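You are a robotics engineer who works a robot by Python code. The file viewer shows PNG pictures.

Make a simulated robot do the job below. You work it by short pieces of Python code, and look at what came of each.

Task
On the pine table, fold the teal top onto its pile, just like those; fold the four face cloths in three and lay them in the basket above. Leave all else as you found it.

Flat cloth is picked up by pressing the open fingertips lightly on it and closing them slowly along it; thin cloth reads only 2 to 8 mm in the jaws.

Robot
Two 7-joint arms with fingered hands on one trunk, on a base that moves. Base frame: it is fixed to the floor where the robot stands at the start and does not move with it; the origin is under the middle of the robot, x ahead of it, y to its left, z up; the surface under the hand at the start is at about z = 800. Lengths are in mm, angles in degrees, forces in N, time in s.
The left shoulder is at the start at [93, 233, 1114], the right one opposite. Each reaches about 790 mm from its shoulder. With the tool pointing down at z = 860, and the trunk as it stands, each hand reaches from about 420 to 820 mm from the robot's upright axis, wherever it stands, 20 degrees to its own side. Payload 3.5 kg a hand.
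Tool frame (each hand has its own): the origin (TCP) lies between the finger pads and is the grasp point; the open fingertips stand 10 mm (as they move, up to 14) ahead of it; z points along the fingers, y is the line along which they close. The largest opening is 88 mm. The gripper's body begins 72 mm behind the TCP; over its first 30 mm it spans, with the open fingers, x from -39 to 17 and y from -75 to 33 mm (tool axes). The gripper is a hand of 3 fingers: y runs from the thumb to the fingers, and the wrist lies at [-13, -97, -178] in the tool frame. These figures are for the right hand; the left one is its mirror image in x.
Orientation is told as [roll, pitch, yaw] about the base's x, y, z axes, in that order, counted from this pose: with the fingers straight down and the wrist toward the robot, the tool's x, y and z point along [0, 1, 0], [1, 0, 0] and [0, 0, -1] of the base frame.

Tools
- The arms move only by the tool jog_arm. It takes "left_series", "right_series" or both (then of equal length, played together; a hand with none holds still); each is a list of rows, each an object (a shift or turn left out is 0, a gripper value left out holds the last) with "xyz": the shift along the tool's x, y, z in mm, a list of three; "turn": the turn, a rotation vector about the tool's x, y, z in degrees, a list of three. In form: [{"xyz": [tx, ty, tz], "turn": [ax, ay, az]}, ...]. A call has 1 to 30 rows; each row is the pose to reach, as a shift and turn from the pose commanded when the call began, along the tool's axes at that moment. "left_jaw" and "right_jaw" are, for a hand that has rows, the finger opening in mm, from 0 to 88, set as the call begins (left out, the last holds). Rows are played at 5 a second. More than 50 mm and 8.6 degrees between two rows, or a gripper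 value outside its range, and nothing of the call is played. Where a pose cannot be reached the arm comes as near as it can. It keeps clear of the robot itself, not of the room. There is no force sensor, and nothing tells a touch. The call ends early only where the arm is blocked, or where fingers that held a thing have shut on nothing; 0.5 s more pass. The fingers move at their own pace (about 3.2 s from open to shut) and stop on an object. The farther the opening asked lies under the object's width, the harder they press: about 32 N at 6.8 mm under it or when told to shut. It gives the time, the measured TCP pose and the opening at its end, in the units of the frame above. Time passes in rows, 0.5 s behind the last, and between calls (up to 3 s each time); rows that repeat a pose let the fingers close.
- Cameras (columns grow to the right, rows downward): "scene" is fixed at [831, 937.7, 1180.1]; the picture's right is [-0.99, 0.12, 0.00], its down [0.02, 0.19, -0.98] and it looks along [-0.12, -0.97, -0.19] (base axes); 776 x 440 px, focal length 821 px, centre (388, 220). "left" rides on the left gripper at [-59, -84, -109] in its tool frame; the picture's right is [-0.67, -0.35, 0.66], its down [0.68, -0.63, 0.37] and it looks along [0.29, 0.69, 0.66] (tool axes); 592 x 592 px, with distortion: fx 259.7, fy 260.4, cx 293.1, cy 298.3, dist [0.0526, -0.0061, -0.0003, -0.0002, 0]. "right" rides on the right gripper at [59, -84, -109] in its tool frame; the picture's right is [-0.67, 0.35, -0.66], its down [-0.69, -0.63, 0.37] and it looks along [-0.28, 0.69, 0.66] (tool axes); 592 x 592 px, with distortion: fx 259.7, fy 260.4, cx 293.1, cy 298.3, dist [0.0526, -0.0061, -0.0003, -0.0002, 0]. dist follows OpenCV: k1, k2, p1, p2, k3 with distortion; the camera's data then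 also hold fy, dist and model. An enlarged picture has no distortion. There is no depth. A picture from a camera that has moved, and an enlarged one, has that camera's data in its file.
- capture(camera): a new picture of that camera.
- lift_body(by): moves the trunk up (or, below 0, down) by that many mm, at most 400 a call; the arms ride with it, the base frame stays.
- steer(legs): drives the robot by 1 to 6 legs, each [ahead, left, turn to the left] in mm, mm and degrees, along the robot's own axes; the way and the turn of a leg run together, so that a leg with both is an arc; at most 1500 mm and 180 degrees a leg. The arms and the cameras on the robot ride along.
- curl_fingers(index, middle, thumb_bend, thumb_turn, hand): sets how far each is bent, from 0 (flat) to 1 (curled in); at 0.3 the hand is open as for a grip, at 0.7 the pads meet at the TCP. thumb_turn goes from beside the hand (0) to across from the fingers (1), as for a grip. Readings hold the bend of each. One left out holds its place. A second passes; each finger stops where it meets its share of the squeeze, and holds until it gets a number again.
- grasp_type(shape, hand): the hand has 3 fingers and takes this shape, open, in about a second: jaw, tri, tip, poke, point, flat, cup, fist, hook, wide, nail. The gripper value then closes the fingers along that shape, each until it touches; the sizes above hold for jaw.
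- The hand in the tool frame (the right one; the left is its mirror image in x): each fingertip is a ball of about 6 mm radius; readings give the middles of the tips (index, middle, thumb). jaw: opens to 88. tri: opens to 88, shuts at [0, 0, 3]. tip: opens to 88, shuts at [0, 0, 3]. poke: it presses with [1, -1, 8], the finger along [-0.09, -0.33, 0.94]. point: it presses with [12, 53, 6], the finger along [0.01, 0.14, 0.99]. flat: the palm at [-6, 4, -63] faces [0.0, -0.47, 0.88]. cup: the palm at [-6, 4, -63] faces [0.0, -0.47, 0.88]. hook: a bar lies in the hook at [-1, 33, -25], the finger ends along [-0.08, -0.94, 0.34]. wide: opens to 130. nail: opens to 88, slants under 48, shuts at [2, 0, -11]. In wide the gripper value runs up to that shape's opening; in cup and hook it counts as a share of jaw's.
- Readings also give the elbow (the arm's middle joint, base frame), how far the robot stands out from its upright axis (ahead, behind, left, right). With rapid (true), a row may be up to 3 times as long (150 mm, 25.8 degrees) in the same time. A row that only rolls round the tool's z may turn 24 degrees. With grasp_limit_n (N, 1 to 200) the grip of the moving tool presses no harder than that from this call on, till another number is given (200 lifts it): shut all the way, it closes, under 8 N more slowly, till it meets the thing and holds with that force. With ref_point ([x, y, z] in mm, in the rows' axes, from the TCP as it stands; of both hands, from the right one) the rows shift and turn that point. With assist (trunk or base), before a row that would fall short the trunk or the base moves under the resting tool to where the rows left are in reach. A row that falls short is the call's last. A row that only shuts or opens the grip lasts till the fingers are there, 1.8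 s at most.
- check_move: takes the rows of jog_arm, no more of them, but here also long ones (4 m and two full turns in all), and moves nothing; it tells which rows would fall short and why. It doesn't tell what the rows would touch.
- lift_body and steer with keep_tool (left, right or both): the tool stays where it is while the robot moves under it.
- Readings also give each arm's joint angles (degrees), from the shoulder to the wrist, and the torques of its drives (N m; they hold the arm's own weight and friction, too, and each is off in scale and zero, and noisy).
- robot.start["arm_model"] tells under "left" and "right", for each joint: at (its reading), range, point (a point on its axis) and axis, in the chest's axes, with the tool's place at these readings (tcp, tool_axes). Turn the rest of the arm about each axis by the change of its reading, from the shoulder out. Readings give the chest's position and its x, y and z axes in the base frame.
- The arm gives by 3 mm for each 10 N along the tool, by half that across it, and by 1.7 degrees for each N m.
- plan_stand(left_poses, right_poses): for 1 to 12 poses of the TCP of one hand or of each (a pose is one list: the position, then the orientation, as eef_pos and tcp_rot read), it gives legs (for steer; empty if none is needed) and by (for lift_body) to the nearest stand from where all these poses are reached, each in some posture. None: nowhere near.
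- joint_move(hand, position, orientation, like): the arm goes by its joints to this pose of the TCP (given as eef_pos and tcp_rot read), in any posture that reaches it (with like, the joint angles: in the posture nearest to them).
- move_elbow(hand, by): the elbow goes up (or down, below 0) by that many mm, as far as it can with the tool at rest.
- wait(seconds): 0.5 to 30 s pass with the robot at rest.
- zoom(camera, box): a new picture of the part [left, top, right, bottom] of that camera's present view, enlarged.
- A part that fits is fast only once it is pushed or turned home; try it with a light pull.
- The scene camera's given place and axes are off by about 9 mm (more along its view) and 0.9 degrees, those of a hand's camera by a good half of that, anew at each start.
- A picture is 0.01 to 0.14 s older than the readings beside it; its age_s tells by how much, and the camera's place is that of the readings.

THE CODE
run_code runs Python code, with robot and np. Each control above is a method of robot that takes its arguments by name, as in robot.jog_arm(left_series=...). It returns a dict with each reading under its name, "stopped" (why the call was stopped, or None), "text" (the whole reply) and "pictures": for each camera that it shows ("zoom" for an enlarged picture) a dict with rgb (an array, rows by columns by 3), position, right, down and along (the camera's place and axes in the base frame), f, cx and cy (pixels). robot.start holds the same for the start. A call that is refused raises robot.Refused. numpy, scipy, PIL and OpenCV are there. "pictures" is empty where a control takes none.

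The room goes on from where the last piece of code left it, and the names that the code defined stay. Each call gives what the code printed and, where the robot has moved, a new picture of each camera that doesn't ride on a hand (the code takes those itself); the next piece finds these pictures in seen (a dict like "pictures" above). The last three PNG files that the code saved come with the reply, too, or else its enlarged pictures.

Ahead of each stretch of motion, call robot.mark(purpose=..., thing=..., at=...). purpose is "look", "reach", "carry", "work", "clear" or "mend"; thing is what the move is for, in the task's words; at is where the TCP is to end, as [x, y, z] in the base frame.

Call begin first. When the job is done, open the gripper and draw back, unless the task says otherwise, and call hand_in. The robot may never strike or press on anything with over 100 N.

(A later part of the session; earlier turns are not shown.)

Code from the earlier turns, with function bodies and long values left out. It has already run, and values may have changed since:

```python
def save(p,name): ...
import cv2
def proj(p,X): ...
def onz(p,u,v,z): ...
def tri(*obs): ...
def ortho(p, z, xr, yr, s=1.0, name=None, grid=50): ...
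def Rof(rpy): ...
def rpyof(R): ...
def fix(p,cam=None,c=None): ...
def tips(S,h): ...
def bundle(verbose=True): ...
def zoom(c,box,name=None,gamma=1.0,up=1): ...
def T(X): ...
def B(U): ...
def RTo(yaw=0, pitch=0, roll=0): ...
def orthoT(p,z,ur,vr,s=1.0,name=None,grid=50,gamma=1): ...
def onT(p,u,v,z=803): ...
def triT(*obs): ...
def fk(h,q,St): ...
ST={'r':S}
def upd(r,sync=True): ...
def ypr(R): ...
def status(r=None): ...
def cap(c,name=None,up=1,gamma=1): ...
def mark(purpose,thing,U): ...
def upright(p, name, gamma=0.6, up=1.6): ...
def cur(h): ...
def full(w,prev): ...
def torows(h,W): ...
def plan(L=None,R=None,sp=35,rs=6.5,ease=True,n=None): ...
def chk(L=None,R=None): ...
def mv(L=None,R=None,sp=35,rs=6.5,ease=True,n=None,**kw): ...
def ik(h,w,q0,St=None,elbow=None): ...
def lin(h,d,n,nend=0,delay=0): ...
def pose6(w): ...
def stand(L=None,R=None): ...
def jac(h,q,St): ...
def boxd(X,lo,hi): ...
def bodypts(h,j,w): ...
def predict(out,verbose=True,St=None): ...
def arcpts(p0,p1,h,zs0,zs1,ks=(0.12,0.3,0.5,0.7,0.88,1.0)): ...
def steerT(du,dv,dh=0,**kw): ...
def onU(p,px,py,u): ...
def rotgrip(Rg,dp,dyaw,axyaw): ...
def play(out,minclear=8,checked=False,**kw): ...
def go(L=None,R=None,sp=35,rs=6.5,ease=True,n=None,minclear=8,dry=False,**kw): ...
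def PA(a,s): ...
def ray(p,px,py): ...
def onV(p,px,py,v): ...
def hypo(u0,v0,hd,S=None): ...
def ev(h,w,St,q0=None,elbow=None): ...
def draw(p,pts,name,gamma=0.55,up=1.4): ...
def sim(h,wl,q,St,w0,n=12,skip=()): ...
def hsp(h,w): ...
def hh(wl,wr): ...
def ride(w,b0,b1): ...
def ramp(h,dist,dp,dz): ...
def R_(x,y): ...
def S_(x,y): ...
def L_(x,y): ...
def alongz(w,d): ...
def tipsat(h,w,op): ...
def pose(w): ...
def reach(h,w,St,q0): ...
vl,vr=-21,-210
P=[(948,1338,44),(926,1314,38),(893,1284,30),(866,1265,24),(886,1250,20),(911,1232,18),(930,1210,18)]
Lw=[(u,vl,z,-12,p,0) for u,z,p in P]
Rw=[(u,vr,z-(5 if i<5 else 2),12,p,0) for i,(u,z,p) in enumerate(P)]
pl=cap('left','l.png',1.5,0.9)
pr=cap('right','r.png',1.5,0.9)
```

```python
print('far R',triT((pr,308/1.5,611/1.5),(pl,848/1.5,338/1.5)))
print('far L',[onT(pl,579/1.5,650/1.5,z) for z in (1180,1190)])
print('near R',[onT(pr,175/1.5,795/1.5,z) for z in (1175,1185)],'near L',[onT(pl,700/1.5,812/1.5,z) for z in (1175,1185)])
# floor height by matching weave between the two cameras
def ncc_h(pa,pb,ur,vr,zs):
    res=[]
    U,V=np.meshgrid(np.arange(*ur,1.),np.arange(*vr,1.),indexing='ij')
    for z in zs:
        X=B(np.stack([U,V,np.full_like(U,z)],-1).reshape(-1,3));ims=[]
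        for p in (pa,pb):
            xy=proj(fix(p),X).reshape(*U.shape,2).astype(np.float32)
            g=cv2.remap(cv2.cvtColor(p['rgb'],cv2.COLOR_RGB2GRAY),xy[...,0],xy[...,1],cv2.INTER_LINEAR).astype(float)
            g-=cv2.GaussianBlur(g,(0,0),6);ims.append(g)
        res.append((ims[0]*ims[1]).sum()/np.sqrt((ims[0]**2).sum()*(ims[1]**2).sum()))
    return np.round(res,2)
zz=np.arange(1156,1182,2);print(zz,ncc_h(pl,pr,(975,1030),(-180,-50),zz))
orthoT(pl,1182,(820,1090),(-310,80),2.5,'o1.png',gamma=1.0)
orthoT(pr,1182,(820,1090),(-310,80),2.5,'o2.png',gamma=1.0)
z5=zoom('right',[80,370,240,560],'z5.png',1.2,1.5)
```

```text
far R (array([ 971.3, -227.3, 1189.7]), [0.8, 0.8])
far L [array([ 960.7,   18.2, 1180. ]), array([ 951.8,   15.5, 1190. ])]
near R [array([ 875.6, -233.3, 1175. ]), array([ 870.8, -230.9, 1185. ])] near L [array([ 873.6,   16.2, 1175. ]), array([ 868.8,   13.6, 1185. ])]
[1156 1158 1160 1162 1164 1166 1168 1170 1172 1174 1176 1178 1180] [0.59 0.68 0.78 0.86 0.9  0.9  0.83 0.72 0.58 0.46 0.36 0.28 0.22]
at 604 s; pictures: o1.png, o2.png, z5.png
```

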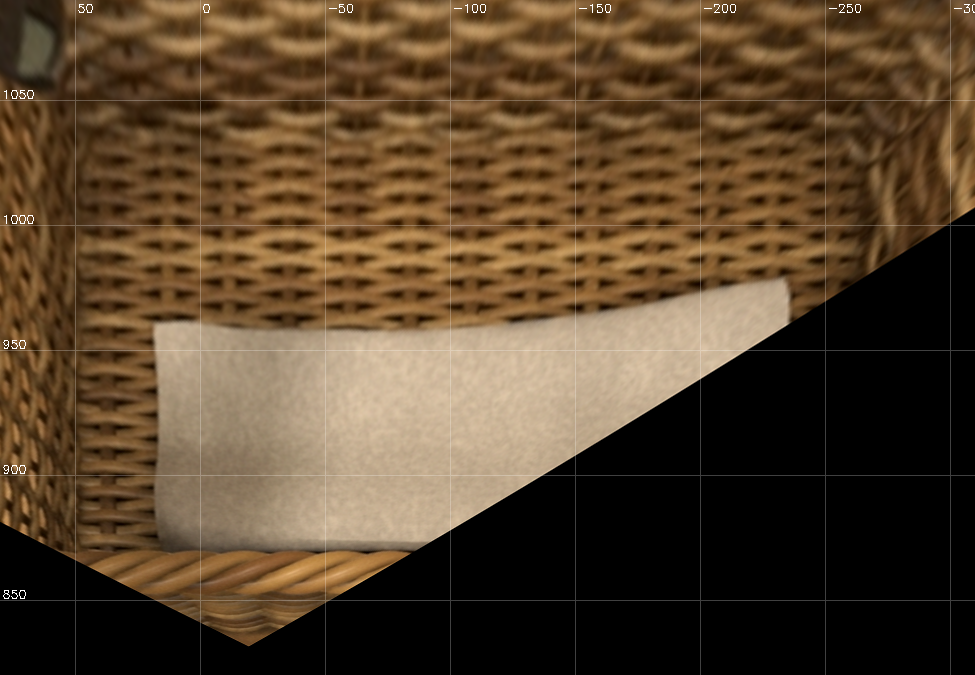

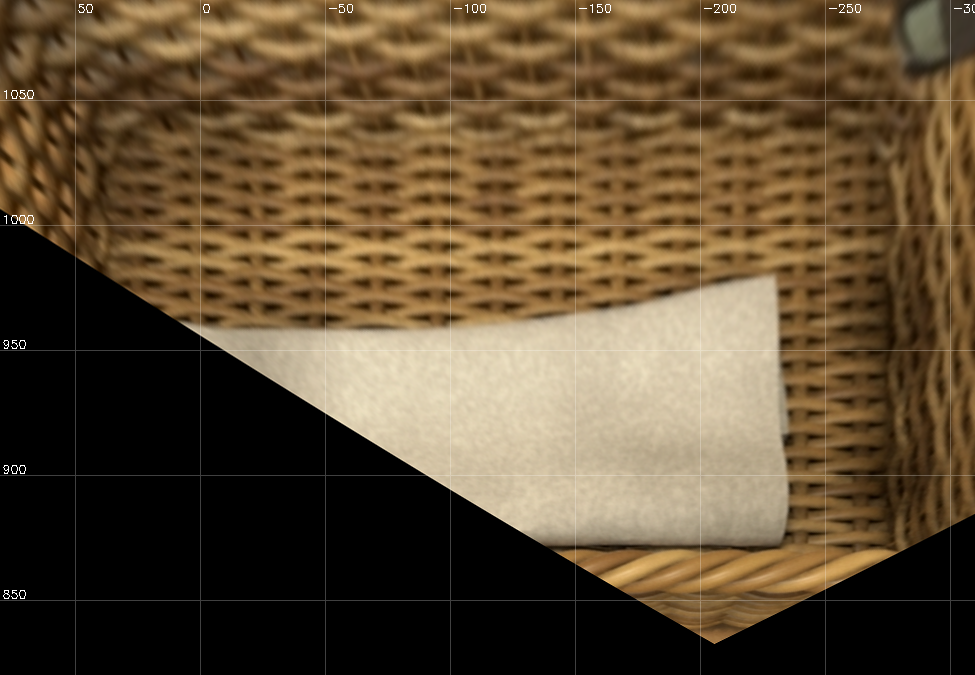

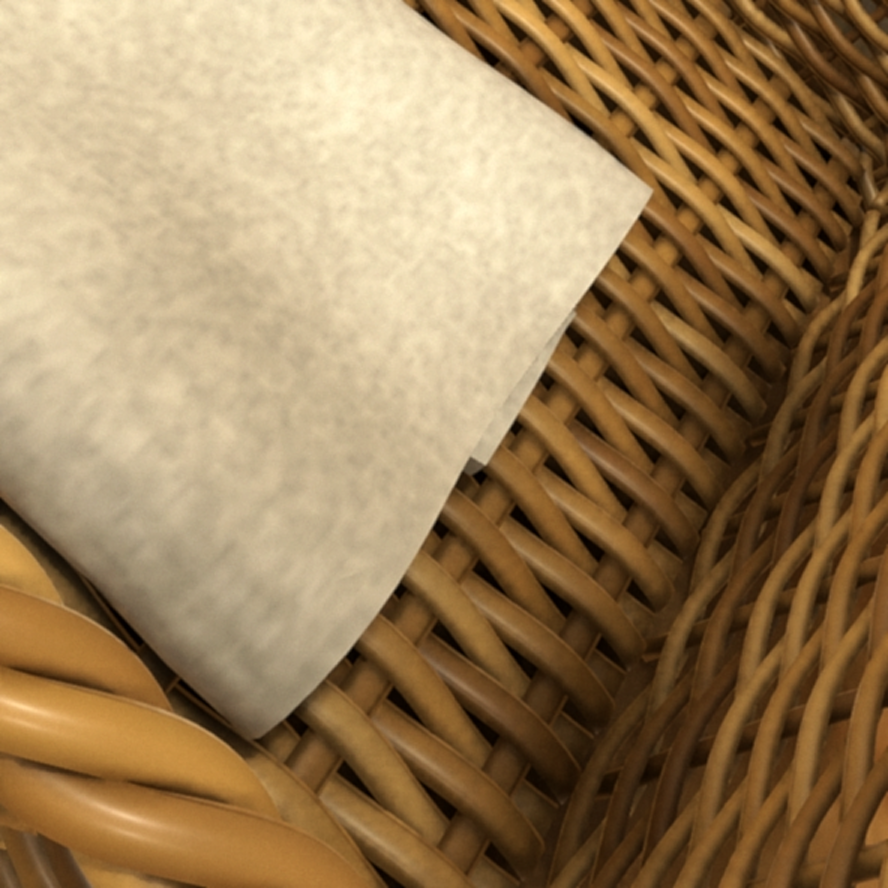

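```python
mark('mend','grey face cloth',(941,-200,1188))
steerT(-4,0,20,keep_tool='right')
go(R=[(935,-203,1275,4,12,0),(941,-200,1225,2,7,0)],sp=22,rj=43,minclear=6)
pr=cap('right','r.png',1.5,0.9)
z5=zoom('right',[150,280,400,530],'z5.png',1.2,1.5)
```

```text
t 607.7 stopped None base [ 170.7 -104.4] 19.8 chest [ 180.2 -103.6 1165.7] bow 7.1 travel [-242.0, 212.0] out [770.0, 260.0, 330.0, 500.0]
  left [ 821.3  232.7 1335.1] [ 7.8 26.3 -0.1] w 35.7 elbow [ 412.9  250.  1295.1] q [112  33 -44  41  78 -77  41]
  right [ 900.6 -219.3 1336.3] [12.  26.1 -0.1] w 37.4 elbow [ 551.3 -434.7 1315. ] q [113  75 -70  74  93 -77  57]
right clear {'shelf': 113, 'back': 101, 'bfront': 49, 'bback': 82, 'bright': 62} end elbow [ 591. -354. 1291.] q [109  58 -76  50 101 -86  59] lim 46 err 0
t 609.6 stopped None base [ 170.8 -104.4] 19.8 chest [ 180.6 -103.4 1165.7] bow 7.1 travel [-242.0, 212.0] out [770.0, 260.0, 330.0, 440.0]
  left [ 821.5  232.5 1335.2] [ 7.8 26.3 -0.1] w 35.7 elbow [ 412.9  250.  1295.1] q [112  33 -44  41  78 -77  41]
  right [ 941.  -200.4 1225. ] [2. 7. 0.] w 41.8 elbow [ 589.7 -358.9 1291. ] q [109  59 -74  52 100 -87  60]
at 610 s; pictures: scene, r.png, z5.png
```

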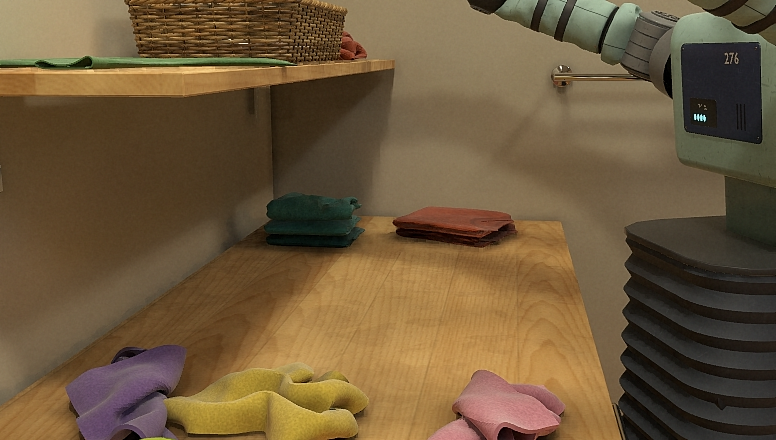

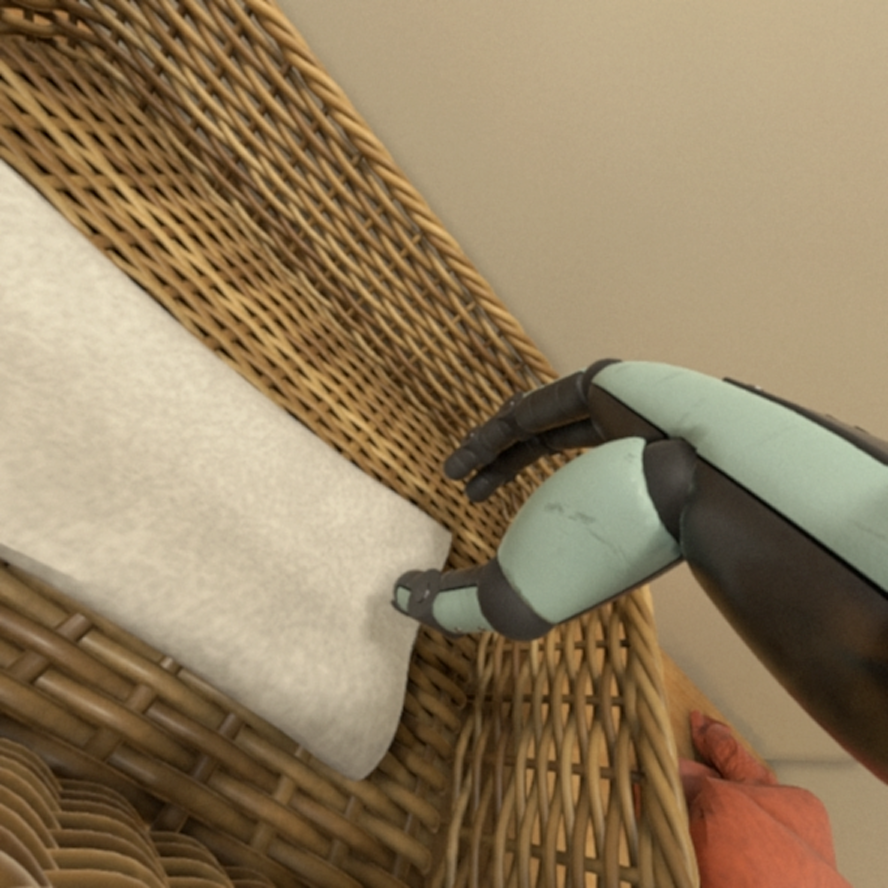

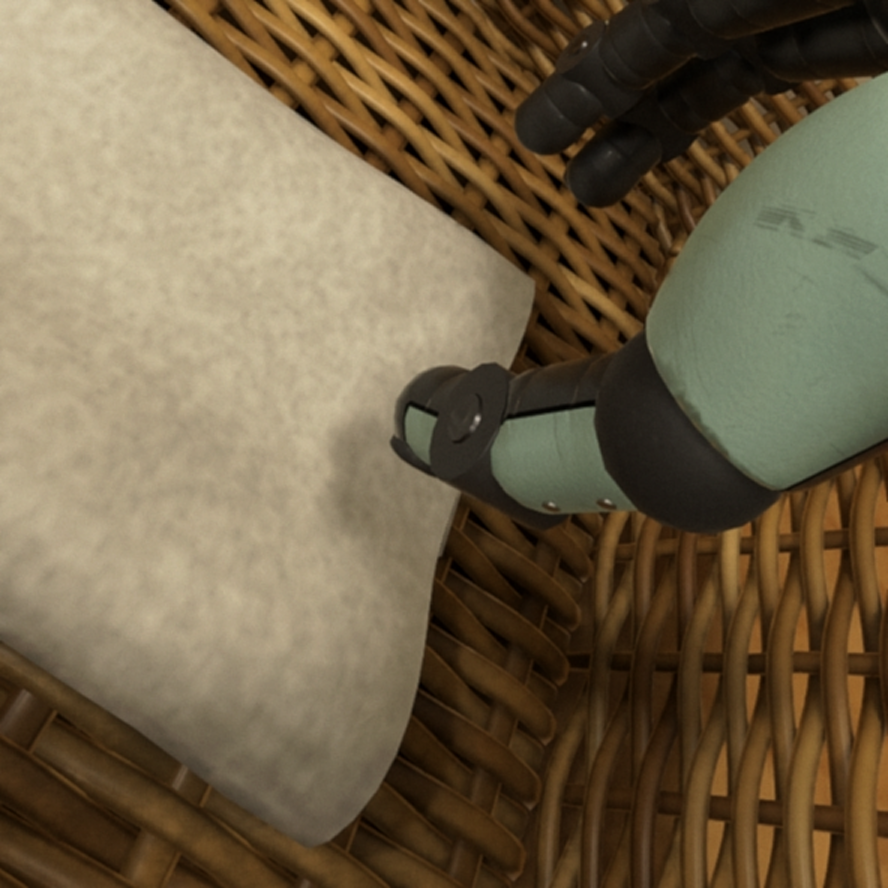

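```python
print(triT((pl,848/1.5,338/1.5),(z5,535/1.5,283/1.5)))
for px in ((400,482),(330,440),(270,395)): print(px,[onT(pr,px[0]/1.5,px[1]/1.5,z) for z in (1185,1190,1195)])
for px in ((820,375),(785,422),(750,470)): print(px,[onT(pl,px[0]/1.5,px[1]/1.5,z) for z in (1185,1190,1195)])
print('flap corner',[onT(z5,443/1.5,553/1.5,z) for z in (1171,1175)],'near end',[onT(z5,318/1.5,845/1.5,z) for z in (1175,1185)])
print(onV(z5,420/1.5,680/1.5,-231),onV(z5,400/1.5,750/1.5,-231),onV(z5,435/1.5,580/1.5,-231))
```

```text
(array([ 971.4, -227.3, 1190.1]), [1.2, 1.2])
(400, 482) [array([ 979. , -191.6, 1185. ]), array([ 973.9, -189.8, 1190. ]), array([ 968.9, -188. , 1195. ])]
(330, 440) [array([ 966.8, -152.7, 1185. ]), array([ 962.2, -152.3, 1190. ]), array([ 957.6, -152. , 1195. ])]
(270, 395) [array([ 961.8, -122.4, 1185. ]), array([ 957.4, -123.2, 1190. ]), array([ 953., -124., 1195.])]
(820, 375) [array([ 970.1, -202.9, 1185. ]), array([ 965.3, -199.1, 1190. ]), array([ 960.5, -195.3, 1195. ])]
(785, 422) [array([ 964.1, -167.5, 1185. ]), array([ 959.4, -164.6, 1190. ]), array([ 954.7, -161.6, 1195. ])]
(750, 470) [array([ 957.9, -131.9, 1185. ]), array([ 953.3, -129.7, 1190. ]), array([ 948.8, -127.6, 1195. ])]
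flap corner [array([ 925.1, -242.3, 1171. ]), array([ 922.9, -239.6, 1175. ])] near end [array([ 877.3, -236.8, 1175. ]), array([ 875. , -230.3, 1185. ])]
[ 895.6 -231.  1193.7] [ 886.5 -231.  1194.7] [ 911.1 -231.  1188.4]
at 610 s; pictures: none, as the robot has not moved
```

```python
go(R=[(942,-200,1190.5,2,6,0)],sp=9,minclear=4,quiet=True)
play({'right':lin('right',[13,0,-3,0,-2],8,2)},rj=0,lim=18,quiet=True,minclear=4)
go(R=[(940,-201,1215,3,6,0),(903,-203,1245,4,10,0)],sp=14,minclear=4)
pr=cap('right','r.png',1.5,0.9)
z5=zoom('right',[150,280,400,530],'z5.png',1.2,1.5)
print(np.round(ST['r']['right_fingertips'],1))
```

```text
right clear {'shelf': 78, 'back': 99, 'bfront': 18, 'bback': 72, 'bright': 40} end elbow [ 595. -364. 1275.] q [105  59 -75  54  99 -84  61] lim 48 err 0
right clear {'shelf': 83, 'back': 88, 'bfront': 26, 'bback': 61, 'bright': 45} end elbow [ 576. -399. 1296.] q [109  67 -73  68  99 -89  67] lim 42 err 0
t 616.6 stopped None base [ 170.8 -104.4] 19.8 chest [ 180.7 -103.2 1165.3] bow 7.2 travel [-242.0, 212.0] out [770.0, 260.0, 330.0, 480.0]
  left [ 821.7  232.6 1334.9] [ 7.7 26.2 -0.1] w 35.7 elbow [ 412.9  250.  1295.1] q [112  33 -44  41  78 -77  41]
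  right [ 903.2 -200.8 1244.7] [4.  9.8 0.1] w 0.0 elbow [ 572.2 -401.  1303. ] q [111  68 -76  68 101 -88  68]
[[  6.    0.3   2.4]
 [ -9.7  -0.8   2.7]
 [ -0.3 -14.8   3.4]]
at 617 s; pictures: scene, r.png, z5.png
```

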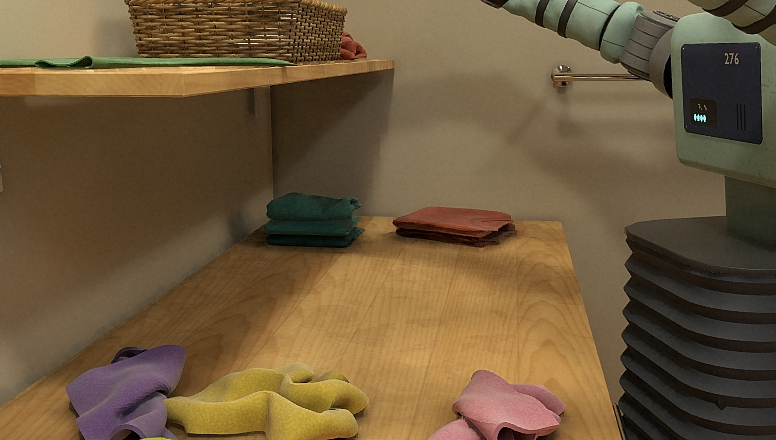

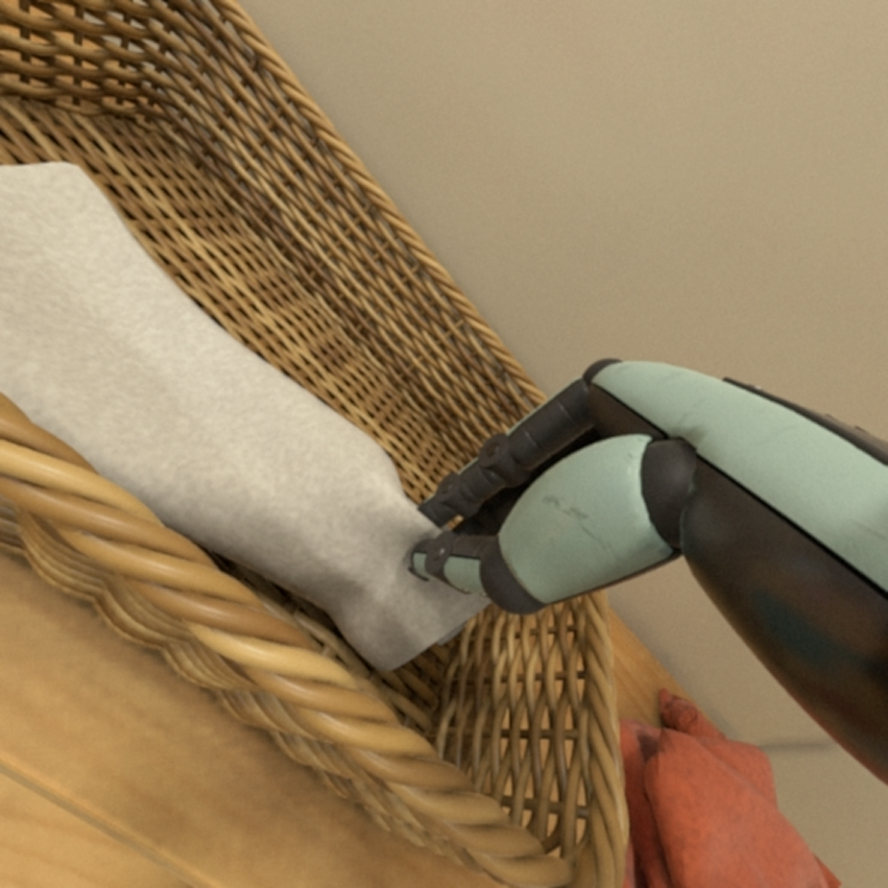

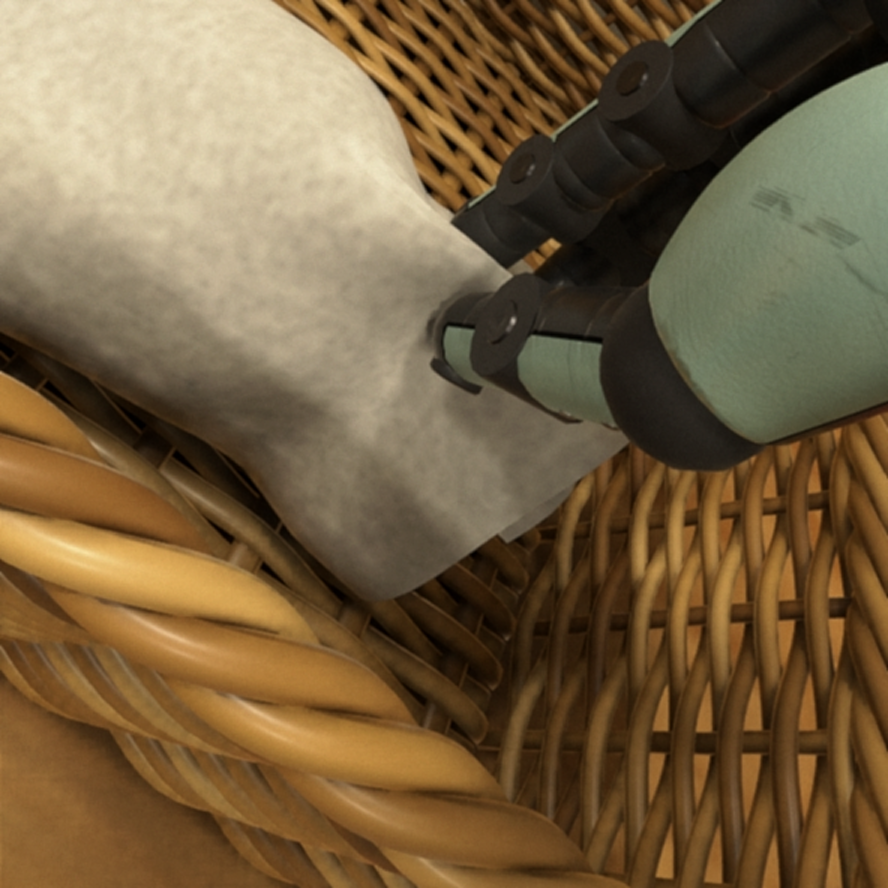

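```python
for v in (-226,-232,-238):
    print(v,'flap corner',onV(z5,507/1.5,541/1.5,v),'near',onV(z5,385/1.5,600/1.5,v),'side',onV(z5,500/1.5,535/1.5,v),onV(z5,625/1.5,445/1.5,v))
zs=zoom('scene',[150,0,330,70],'zs.png',0.8,1.5)
z6=zoom('right',[240,360,340,460],'z6.png',0.8,1.5)
```

```text
-226 flap corner [ 873.8 -226.  1230.3] near [ 869.2 -226.  1205.1] side [ 875.2 -226.  1228.3] [ 884.4 -226.  1249.9]
-232 flap corner [ 879.5 -232.  1222.3] near [ 874.6 -232.  1195.2] side [ 881.  -232.  1220.1] [ 891.  -232.  1243.4]
-238 flap corner [ 885.2 -238.  1214.3] near [ 880.  -238.  1185.3] side [ 886.8 -238.  1211.9] [ 897.5 -238.  1236.9]
at 617 s; pictures: zs.png, z6.png
```

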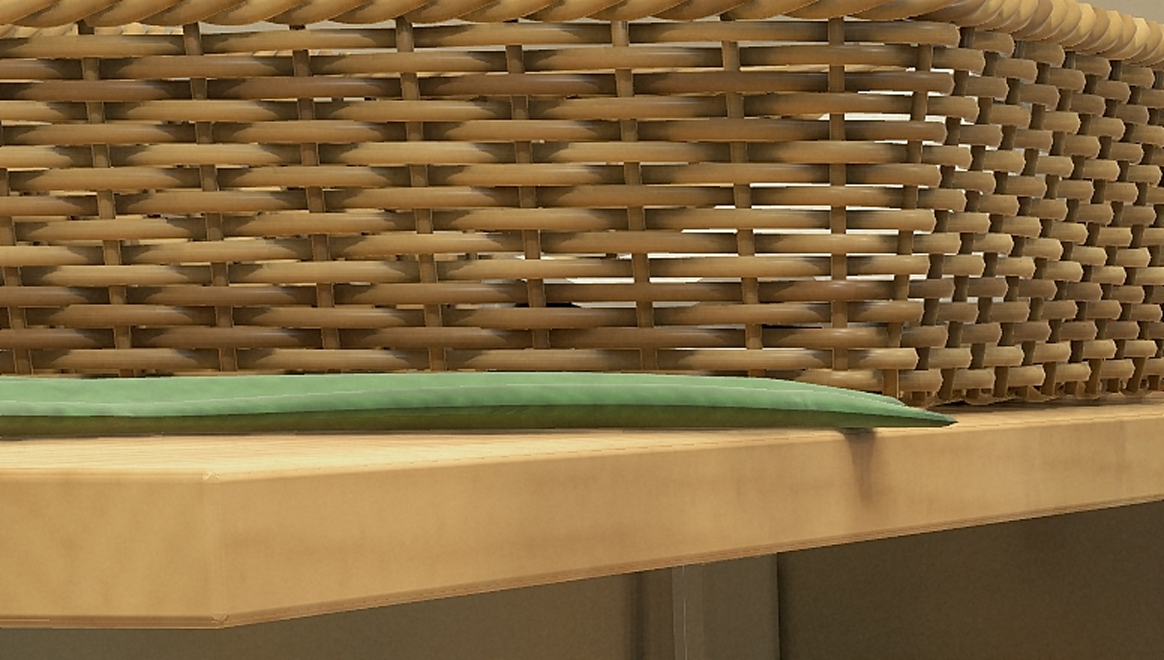

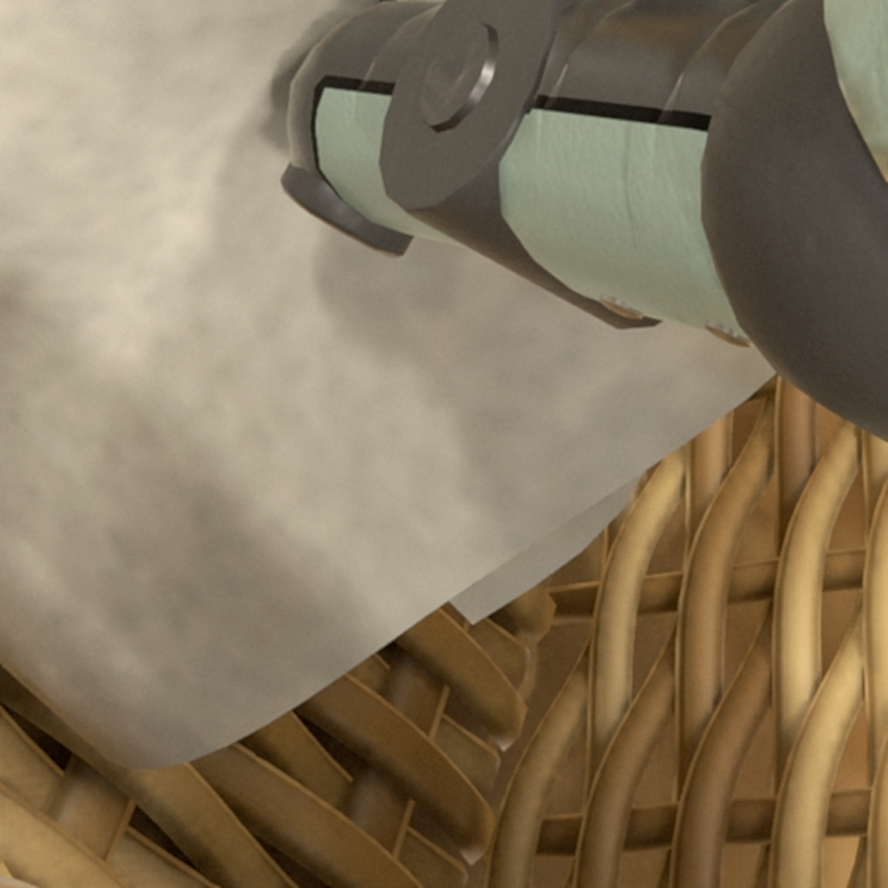

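```python
go(R=[(903,-203,1222,4,6,0),(912,-203,1204,3,2,0),(926,-203,1193,2,-2,0)],sp=10,minclear=4,quiet=True)
go(R=[(938,-203,1197,2,0,0)],n=7,rj=40,minclear=4,quiet=True)
mark('clear','grey face cloth',(925,-215,1290))
go(R=[(938,-205,1235,6,3,0),(930,-225,1285,20,6,0)],sp=20,minclear=4)
pr=cap('right','r.png',1.5,0.9)
orthoT(pr,1185,(820,1090),(-310,80),2.5,'o2.png',gamma=1.0)
z5=zoom('right',[100,270,370,540],'z5.png',1.2,1.5)
```

```text
right clear {'shelf': 76, 'back': 106, 'bfront': 28, 'bback': 79, 'bright': 44} end elbow [ 595. -347. 1284.] q [108  57 -76  46 109 -93  59] lim 44 err 0
right clear {'shelf': 77, 'back': 97, 'bfront': 29, 'bback': 70, 'bright': 44} end elbow [ 597. -338. 1282.] q [108  55 -75  43 106 -90  56] lim 40 err 0
right clear {'shelf': 95, 'back': 98, 'bfront': 43, 'bback': 73, 'bright': 51} end elbow [ 584. -343. 1312.] q [113  57 -67  33 113 -92  29] lim 31 err 0
t 622.2 stopped None base [ 170.8 -104.4] 19.8 chest [ 180.6 -103.3 1165.3] bow 7.2 travel [-242.0, 212.0] out [770.0, 260.0, 330.0, 440.0]
  left [ 821.4  232.6 1335.1] [ 7.8 26.3 -0.1] w 35.7 elbow [ 412.9  250.  1295.1] q [112  33 -44  41  78 -77  41]
  right [ 930.5 -222.3 1285.6] [20.2  6.2 -0.3] w 40.0 elbow [ 582.5 -347.4 1312. ] q [113  57 -65  36 112 -92  30]
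at 622 s; pictures: scene, r.png, o2.png, z5.png
```

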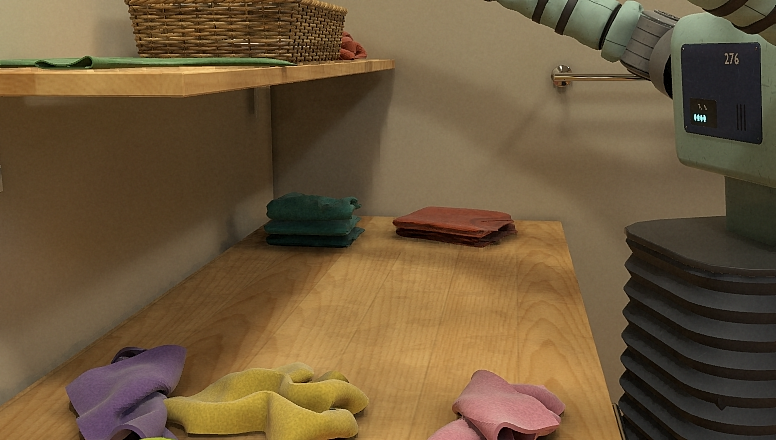

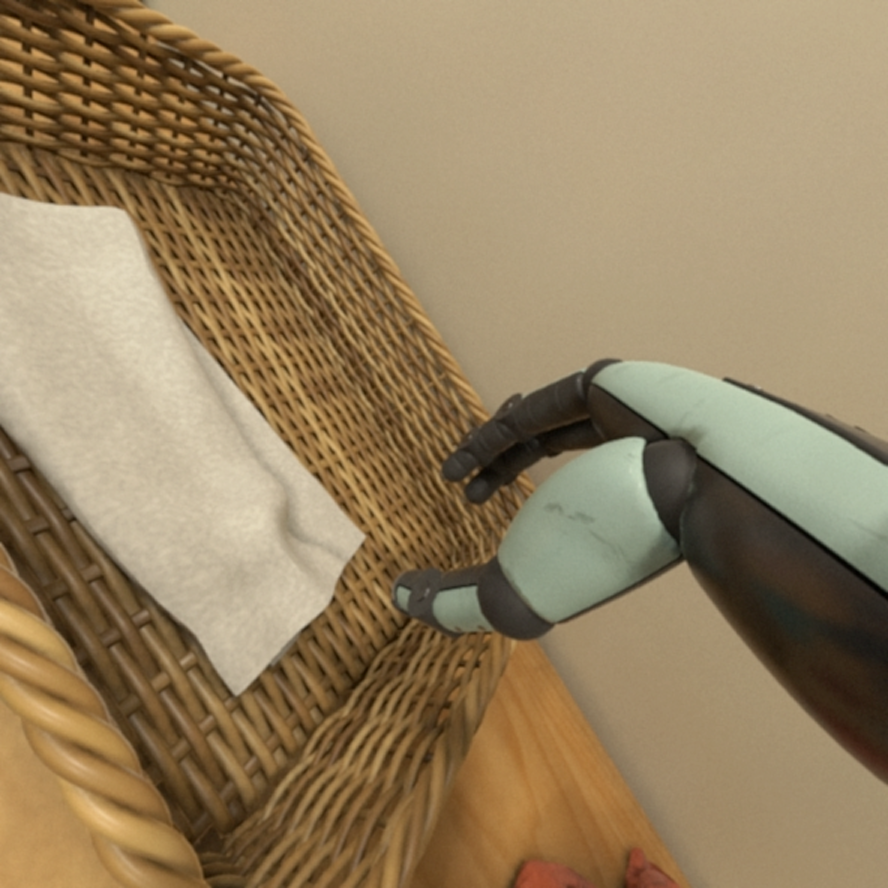

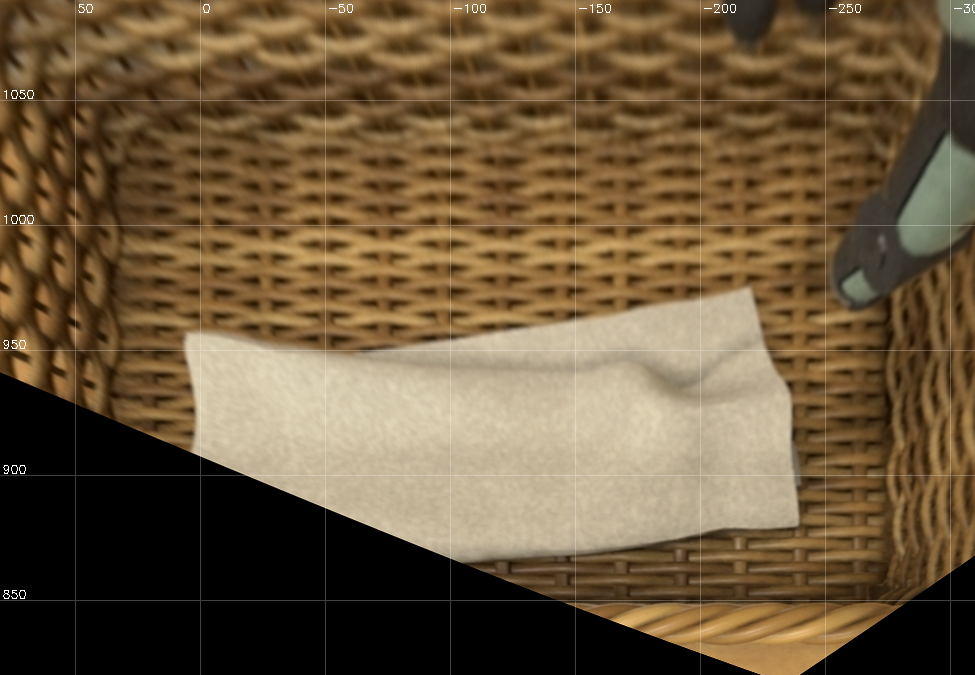

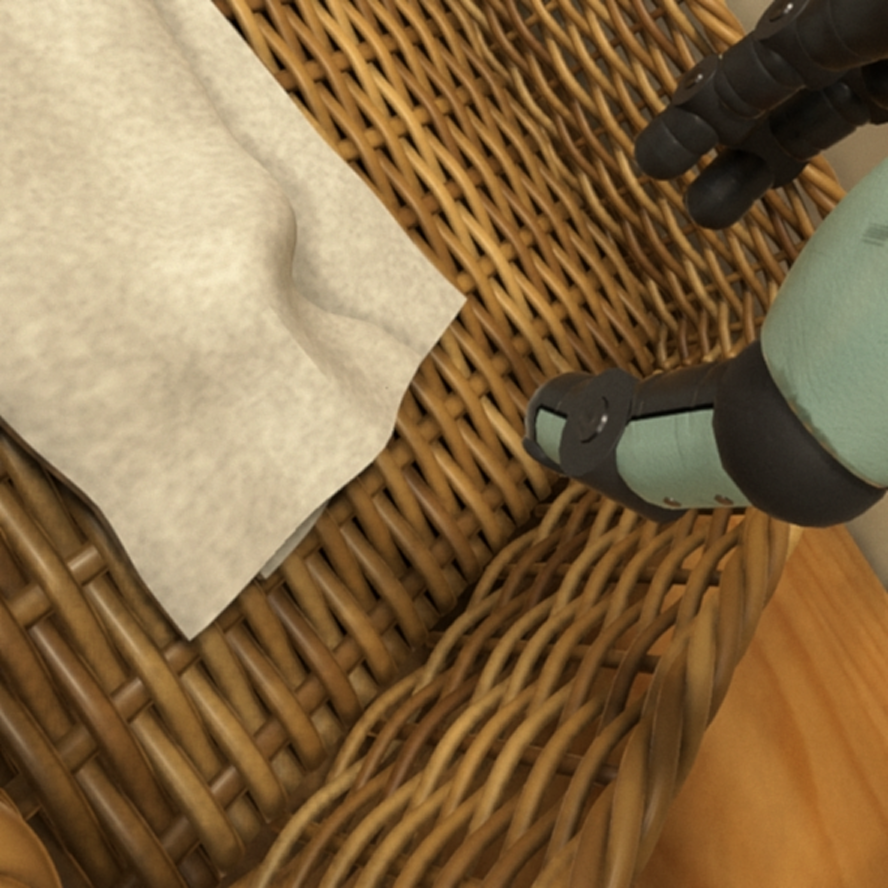

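```python
print('3 corner',onT(z5,466/1.5,298/1.5,1170),'3 edge',onT(z5,350/1.5,160/1.5,1170),onT(z5,215/1.5,2/1.5,1170))
print('near end',[onT(z5,190/1.5,640/1.5,z) for z in (1172,1178,1185)],'near mid',[onT(z5,95/1.5,505/1.5,z) for z in (1172,1178)])
print('flap',onT(z5,265/1.5,578/1.5,1172))
for px in ((410,375),(392,435),(350,322),(297,305),(295,220),(240,145)): print(px,[onT(z5,px[0]/1.5,px[1]/1.5,z) for z in (1180,1190,1200)])
print('left far',[onT(pr,125/1.5,210/1.5,z) for z in (1185,1190)])
zs=zoom('scene',[150,0,330,70],'zs.png',0.8,1.5)
z6=zoom('right',[160,300,270,410],'z6.png',1.4,1.5)
```

```text
3 corner [ 987.3 -221.6 1170. ] 3 edge [ 978.5 -169.4 1170. ] [ 968.5 -112.9 1170. ]
near end [array([ 883.9, -242.3, 1172. ]), array([ 882.1, -241. , 1178. ]), array([ 880. , -239.5, 1185. ])] near mid [array([ 882.5, -209.2, 1172. ]), array([ 880.7, -208.9, 1178. ])]
flap [ 901.2 -243.1 1172. ]
(410, 375) [array([ 951.6, -227.4, 1180. ]), array([ 945.1, -226. , 1190. ]), array([ 938.6, -224.5, 1200. ])]
(392, 435) [array([ 938.7, -236.2, 1180. ]), array([ 932.8, -234.2, 1190. ]), array([ 927. , -232.3, 1200. ])]
(350, 322) [array([ 945.2, -207.5, 1180. ]), array([ 939.1, -207. , 1190. ]), array([ 932.9, -206.5, 1200. ])]
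(297, 305) [array([ 935.8, -196.8, 1180. ]), array([ 930.1, -196.8, 1190. ]), array([ 924.4, -196.9, 1200. ])]
(295, 220) [array([ 947.4, -178.3, 1180. ]), array([ 941.1, -179.2, 1190. ]), array([ 934.8, -180.2, 1200. ])]
(240, 145) [array([ 945.6, -155.1, 1180. ]), array([ 939.4, -157.2, 1190. ]), array([ 933.2, -159.3, 1200. ])]
left far [array([ 957.5,    5.3, 1185. ]), array([9.541e+02, 2.000e-01, 1.190e+03])]
at 622 s; pictures: zs.png, z6.png
```

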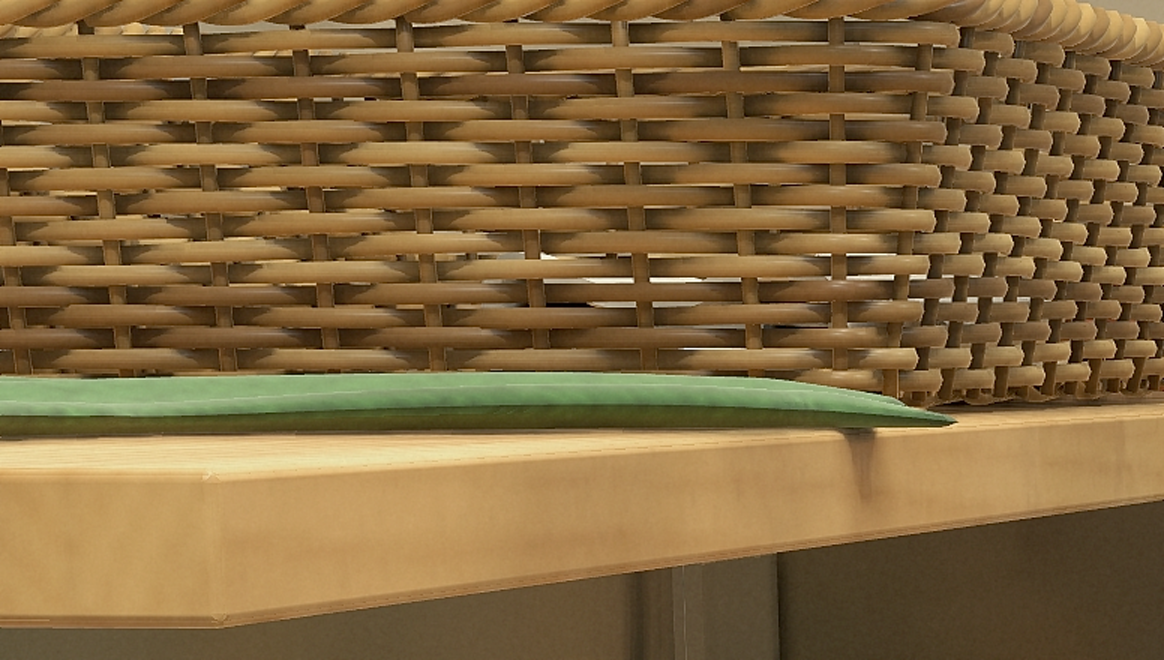

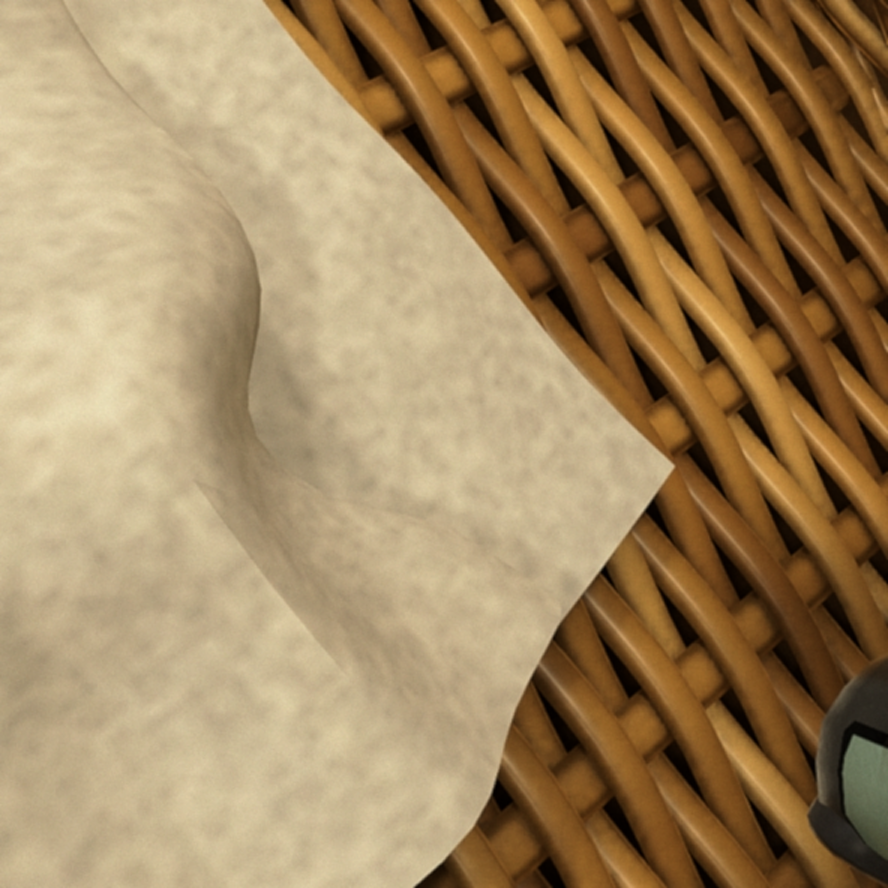

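```python
mark('mend','grey face cloth',(760,-200,1540))
go(R=[(940,-212,1235,10,2,0),(943,-212,1200,6,0,0),(943,-212,1185,6,0,0)],sp=[22,16,8],rj=32,minclear=4,quiet=True)
play({'right':lin('right',[0,0,0,0,0],6,2)},rj=0,lim=18,quiet=True,minclear=4)
go(R=[(935,-205,1240,6,10,0),(915,-170,1340,6,35,0),(890,-130,1450,6,55,0)],sp=26,minclear=4)
pr=cap('right','r.png',1.5,0.9)
zs=zoom('scene',[110,0,380,100],'zs.png',0.8,1.5)
```

```text
right clear {'shelf': 70, 'back': 92, 'bfront': 22, 'bback': 65, 'bright': 30} end elbow [ 599. -346. 1272.] q [105  56 -72  43 106 -88  50] lim 32 err 0
right clear {'shelf': 88, 'back': 97, 'bfront': 34, 'bback': 71, 'bright': 40} end elbow [ 559. -382. 1340.] q [121  65 -74  77  58 -72  82] lim 44 err 0
t 631.0 stopped None base [ 170.8 -104.4] 19.8 chest [ 180.2 -103.1 1165.5] bow 7.1 travel [-242.0, 212.0] out [770.0, 260.0, 330.0, 460.0]
  left [ 821.3  232.9 1335.1] [ 7.8 26.3 -0.1] w 35.7 elbow [ 412.9  250.  1295.1] q [112  33 -44  41  78 -77  41]
  right [ 890.3 -127.7 1450.1] [ 5.6 54.7  0.3] w 0.0 elbow [ 560.4 -380.4 1339. ] q [120  65 -72  78  58 -74  82]
at 632 s; pictures: scene, r.png, zs.png
```

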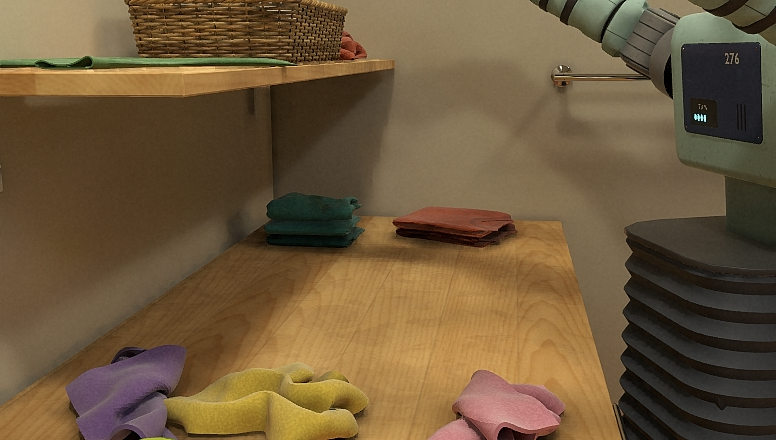

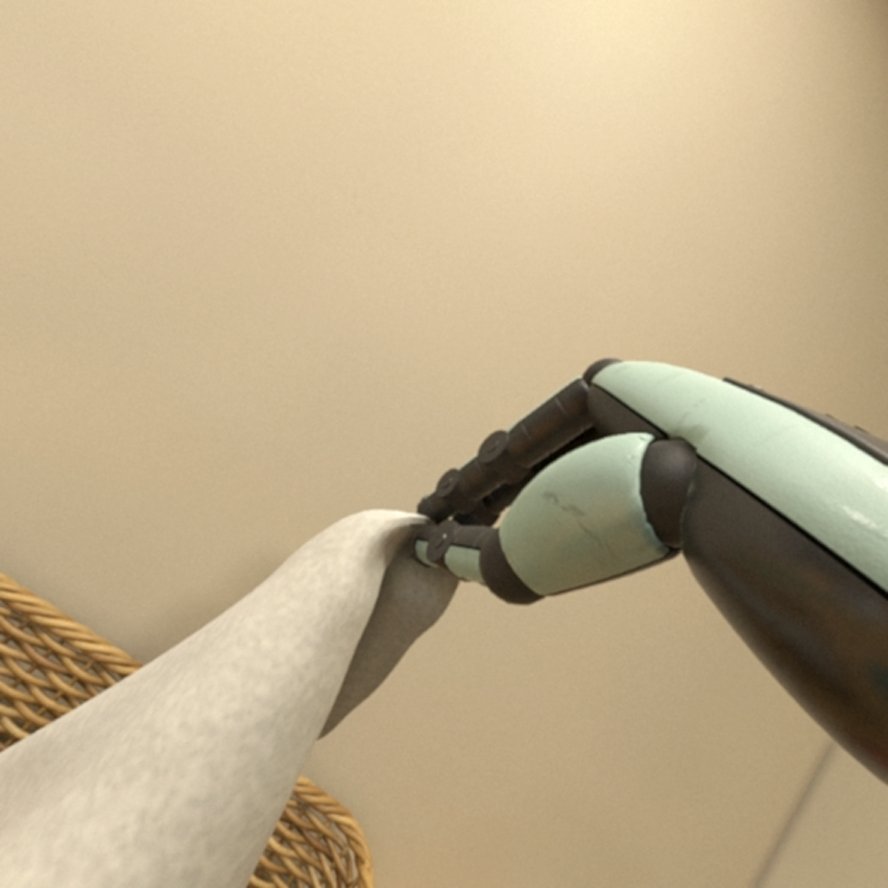

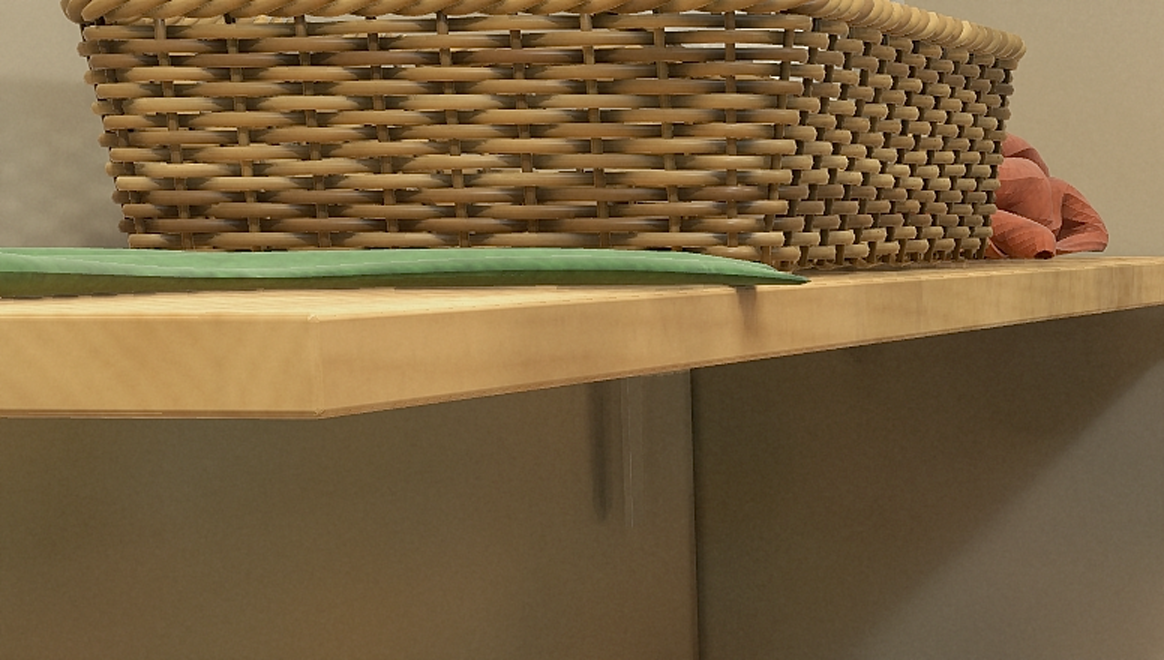

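```python
Lw=[(770,260,1335,8,26,0),(700,290,1290,4,24,0),(640,300,1190,-5,22,0),(600,300,1090,-15,20,0)]
Rw=[(862,-100,1535,8,62,0),(785,-50,1535,12,62,0),(725,10,1400,16,45,0),(712,40,1230,20,22,0)]
print([hh(a,b) for a,b in zip(Lw,Rw)])
go(L=Lw,R=Rw,sp=34,quiet=True)
steerT(-12,44,-19.8)
zs=zoom('scene',[280,0,560,300],'zs.png',0.9,1.6)
pl=cap('left','l.png',1.5,0.9);pr=cap('right','r.png',1.5,0.9)
```

```text
[(232, 17, 17, 'shelf', 175), (250, 17, 17, 'shelf', 167), (237, 17, 17, 'shelf', 169), (240, 17, 17, 'shelf', 115)]
left clear {} end elbow [ 197.  437. 1135.] q [ 50  75 -24 112  95 -61  28] lim 32 err 0
right clear {'bfront': 105, 'bleft': 105} end elbow [ 583. -310. 1321.] q [117  51 -74 102  90 -99 110] lim 39 err 0
t 640.3 stopped None base [162.1 -64.2] -0.7 chest [ 175.7  -60.5 1165.2] bow 7.1 travel [-242.0, 213.0] out [590.0, 250.0, 580.0, 380.0]
  left [ 708.5  175.8 1089.4] [-34.8  20.1  -0.1] w 35.7 elbow [ 372.4  441.1 1138. ] q [ 50  75 -24 112  96 -60  28]
  right [ 726.6 -106.1 1230.2] [ 0.3 22.1 -0.4] w 0.0 elbow [ 482.  -393.4 1325. ] q [118  51 -75 102  90 -98 110]
at 642 s; pictures: scene, zs.png, l.png, r.png
```

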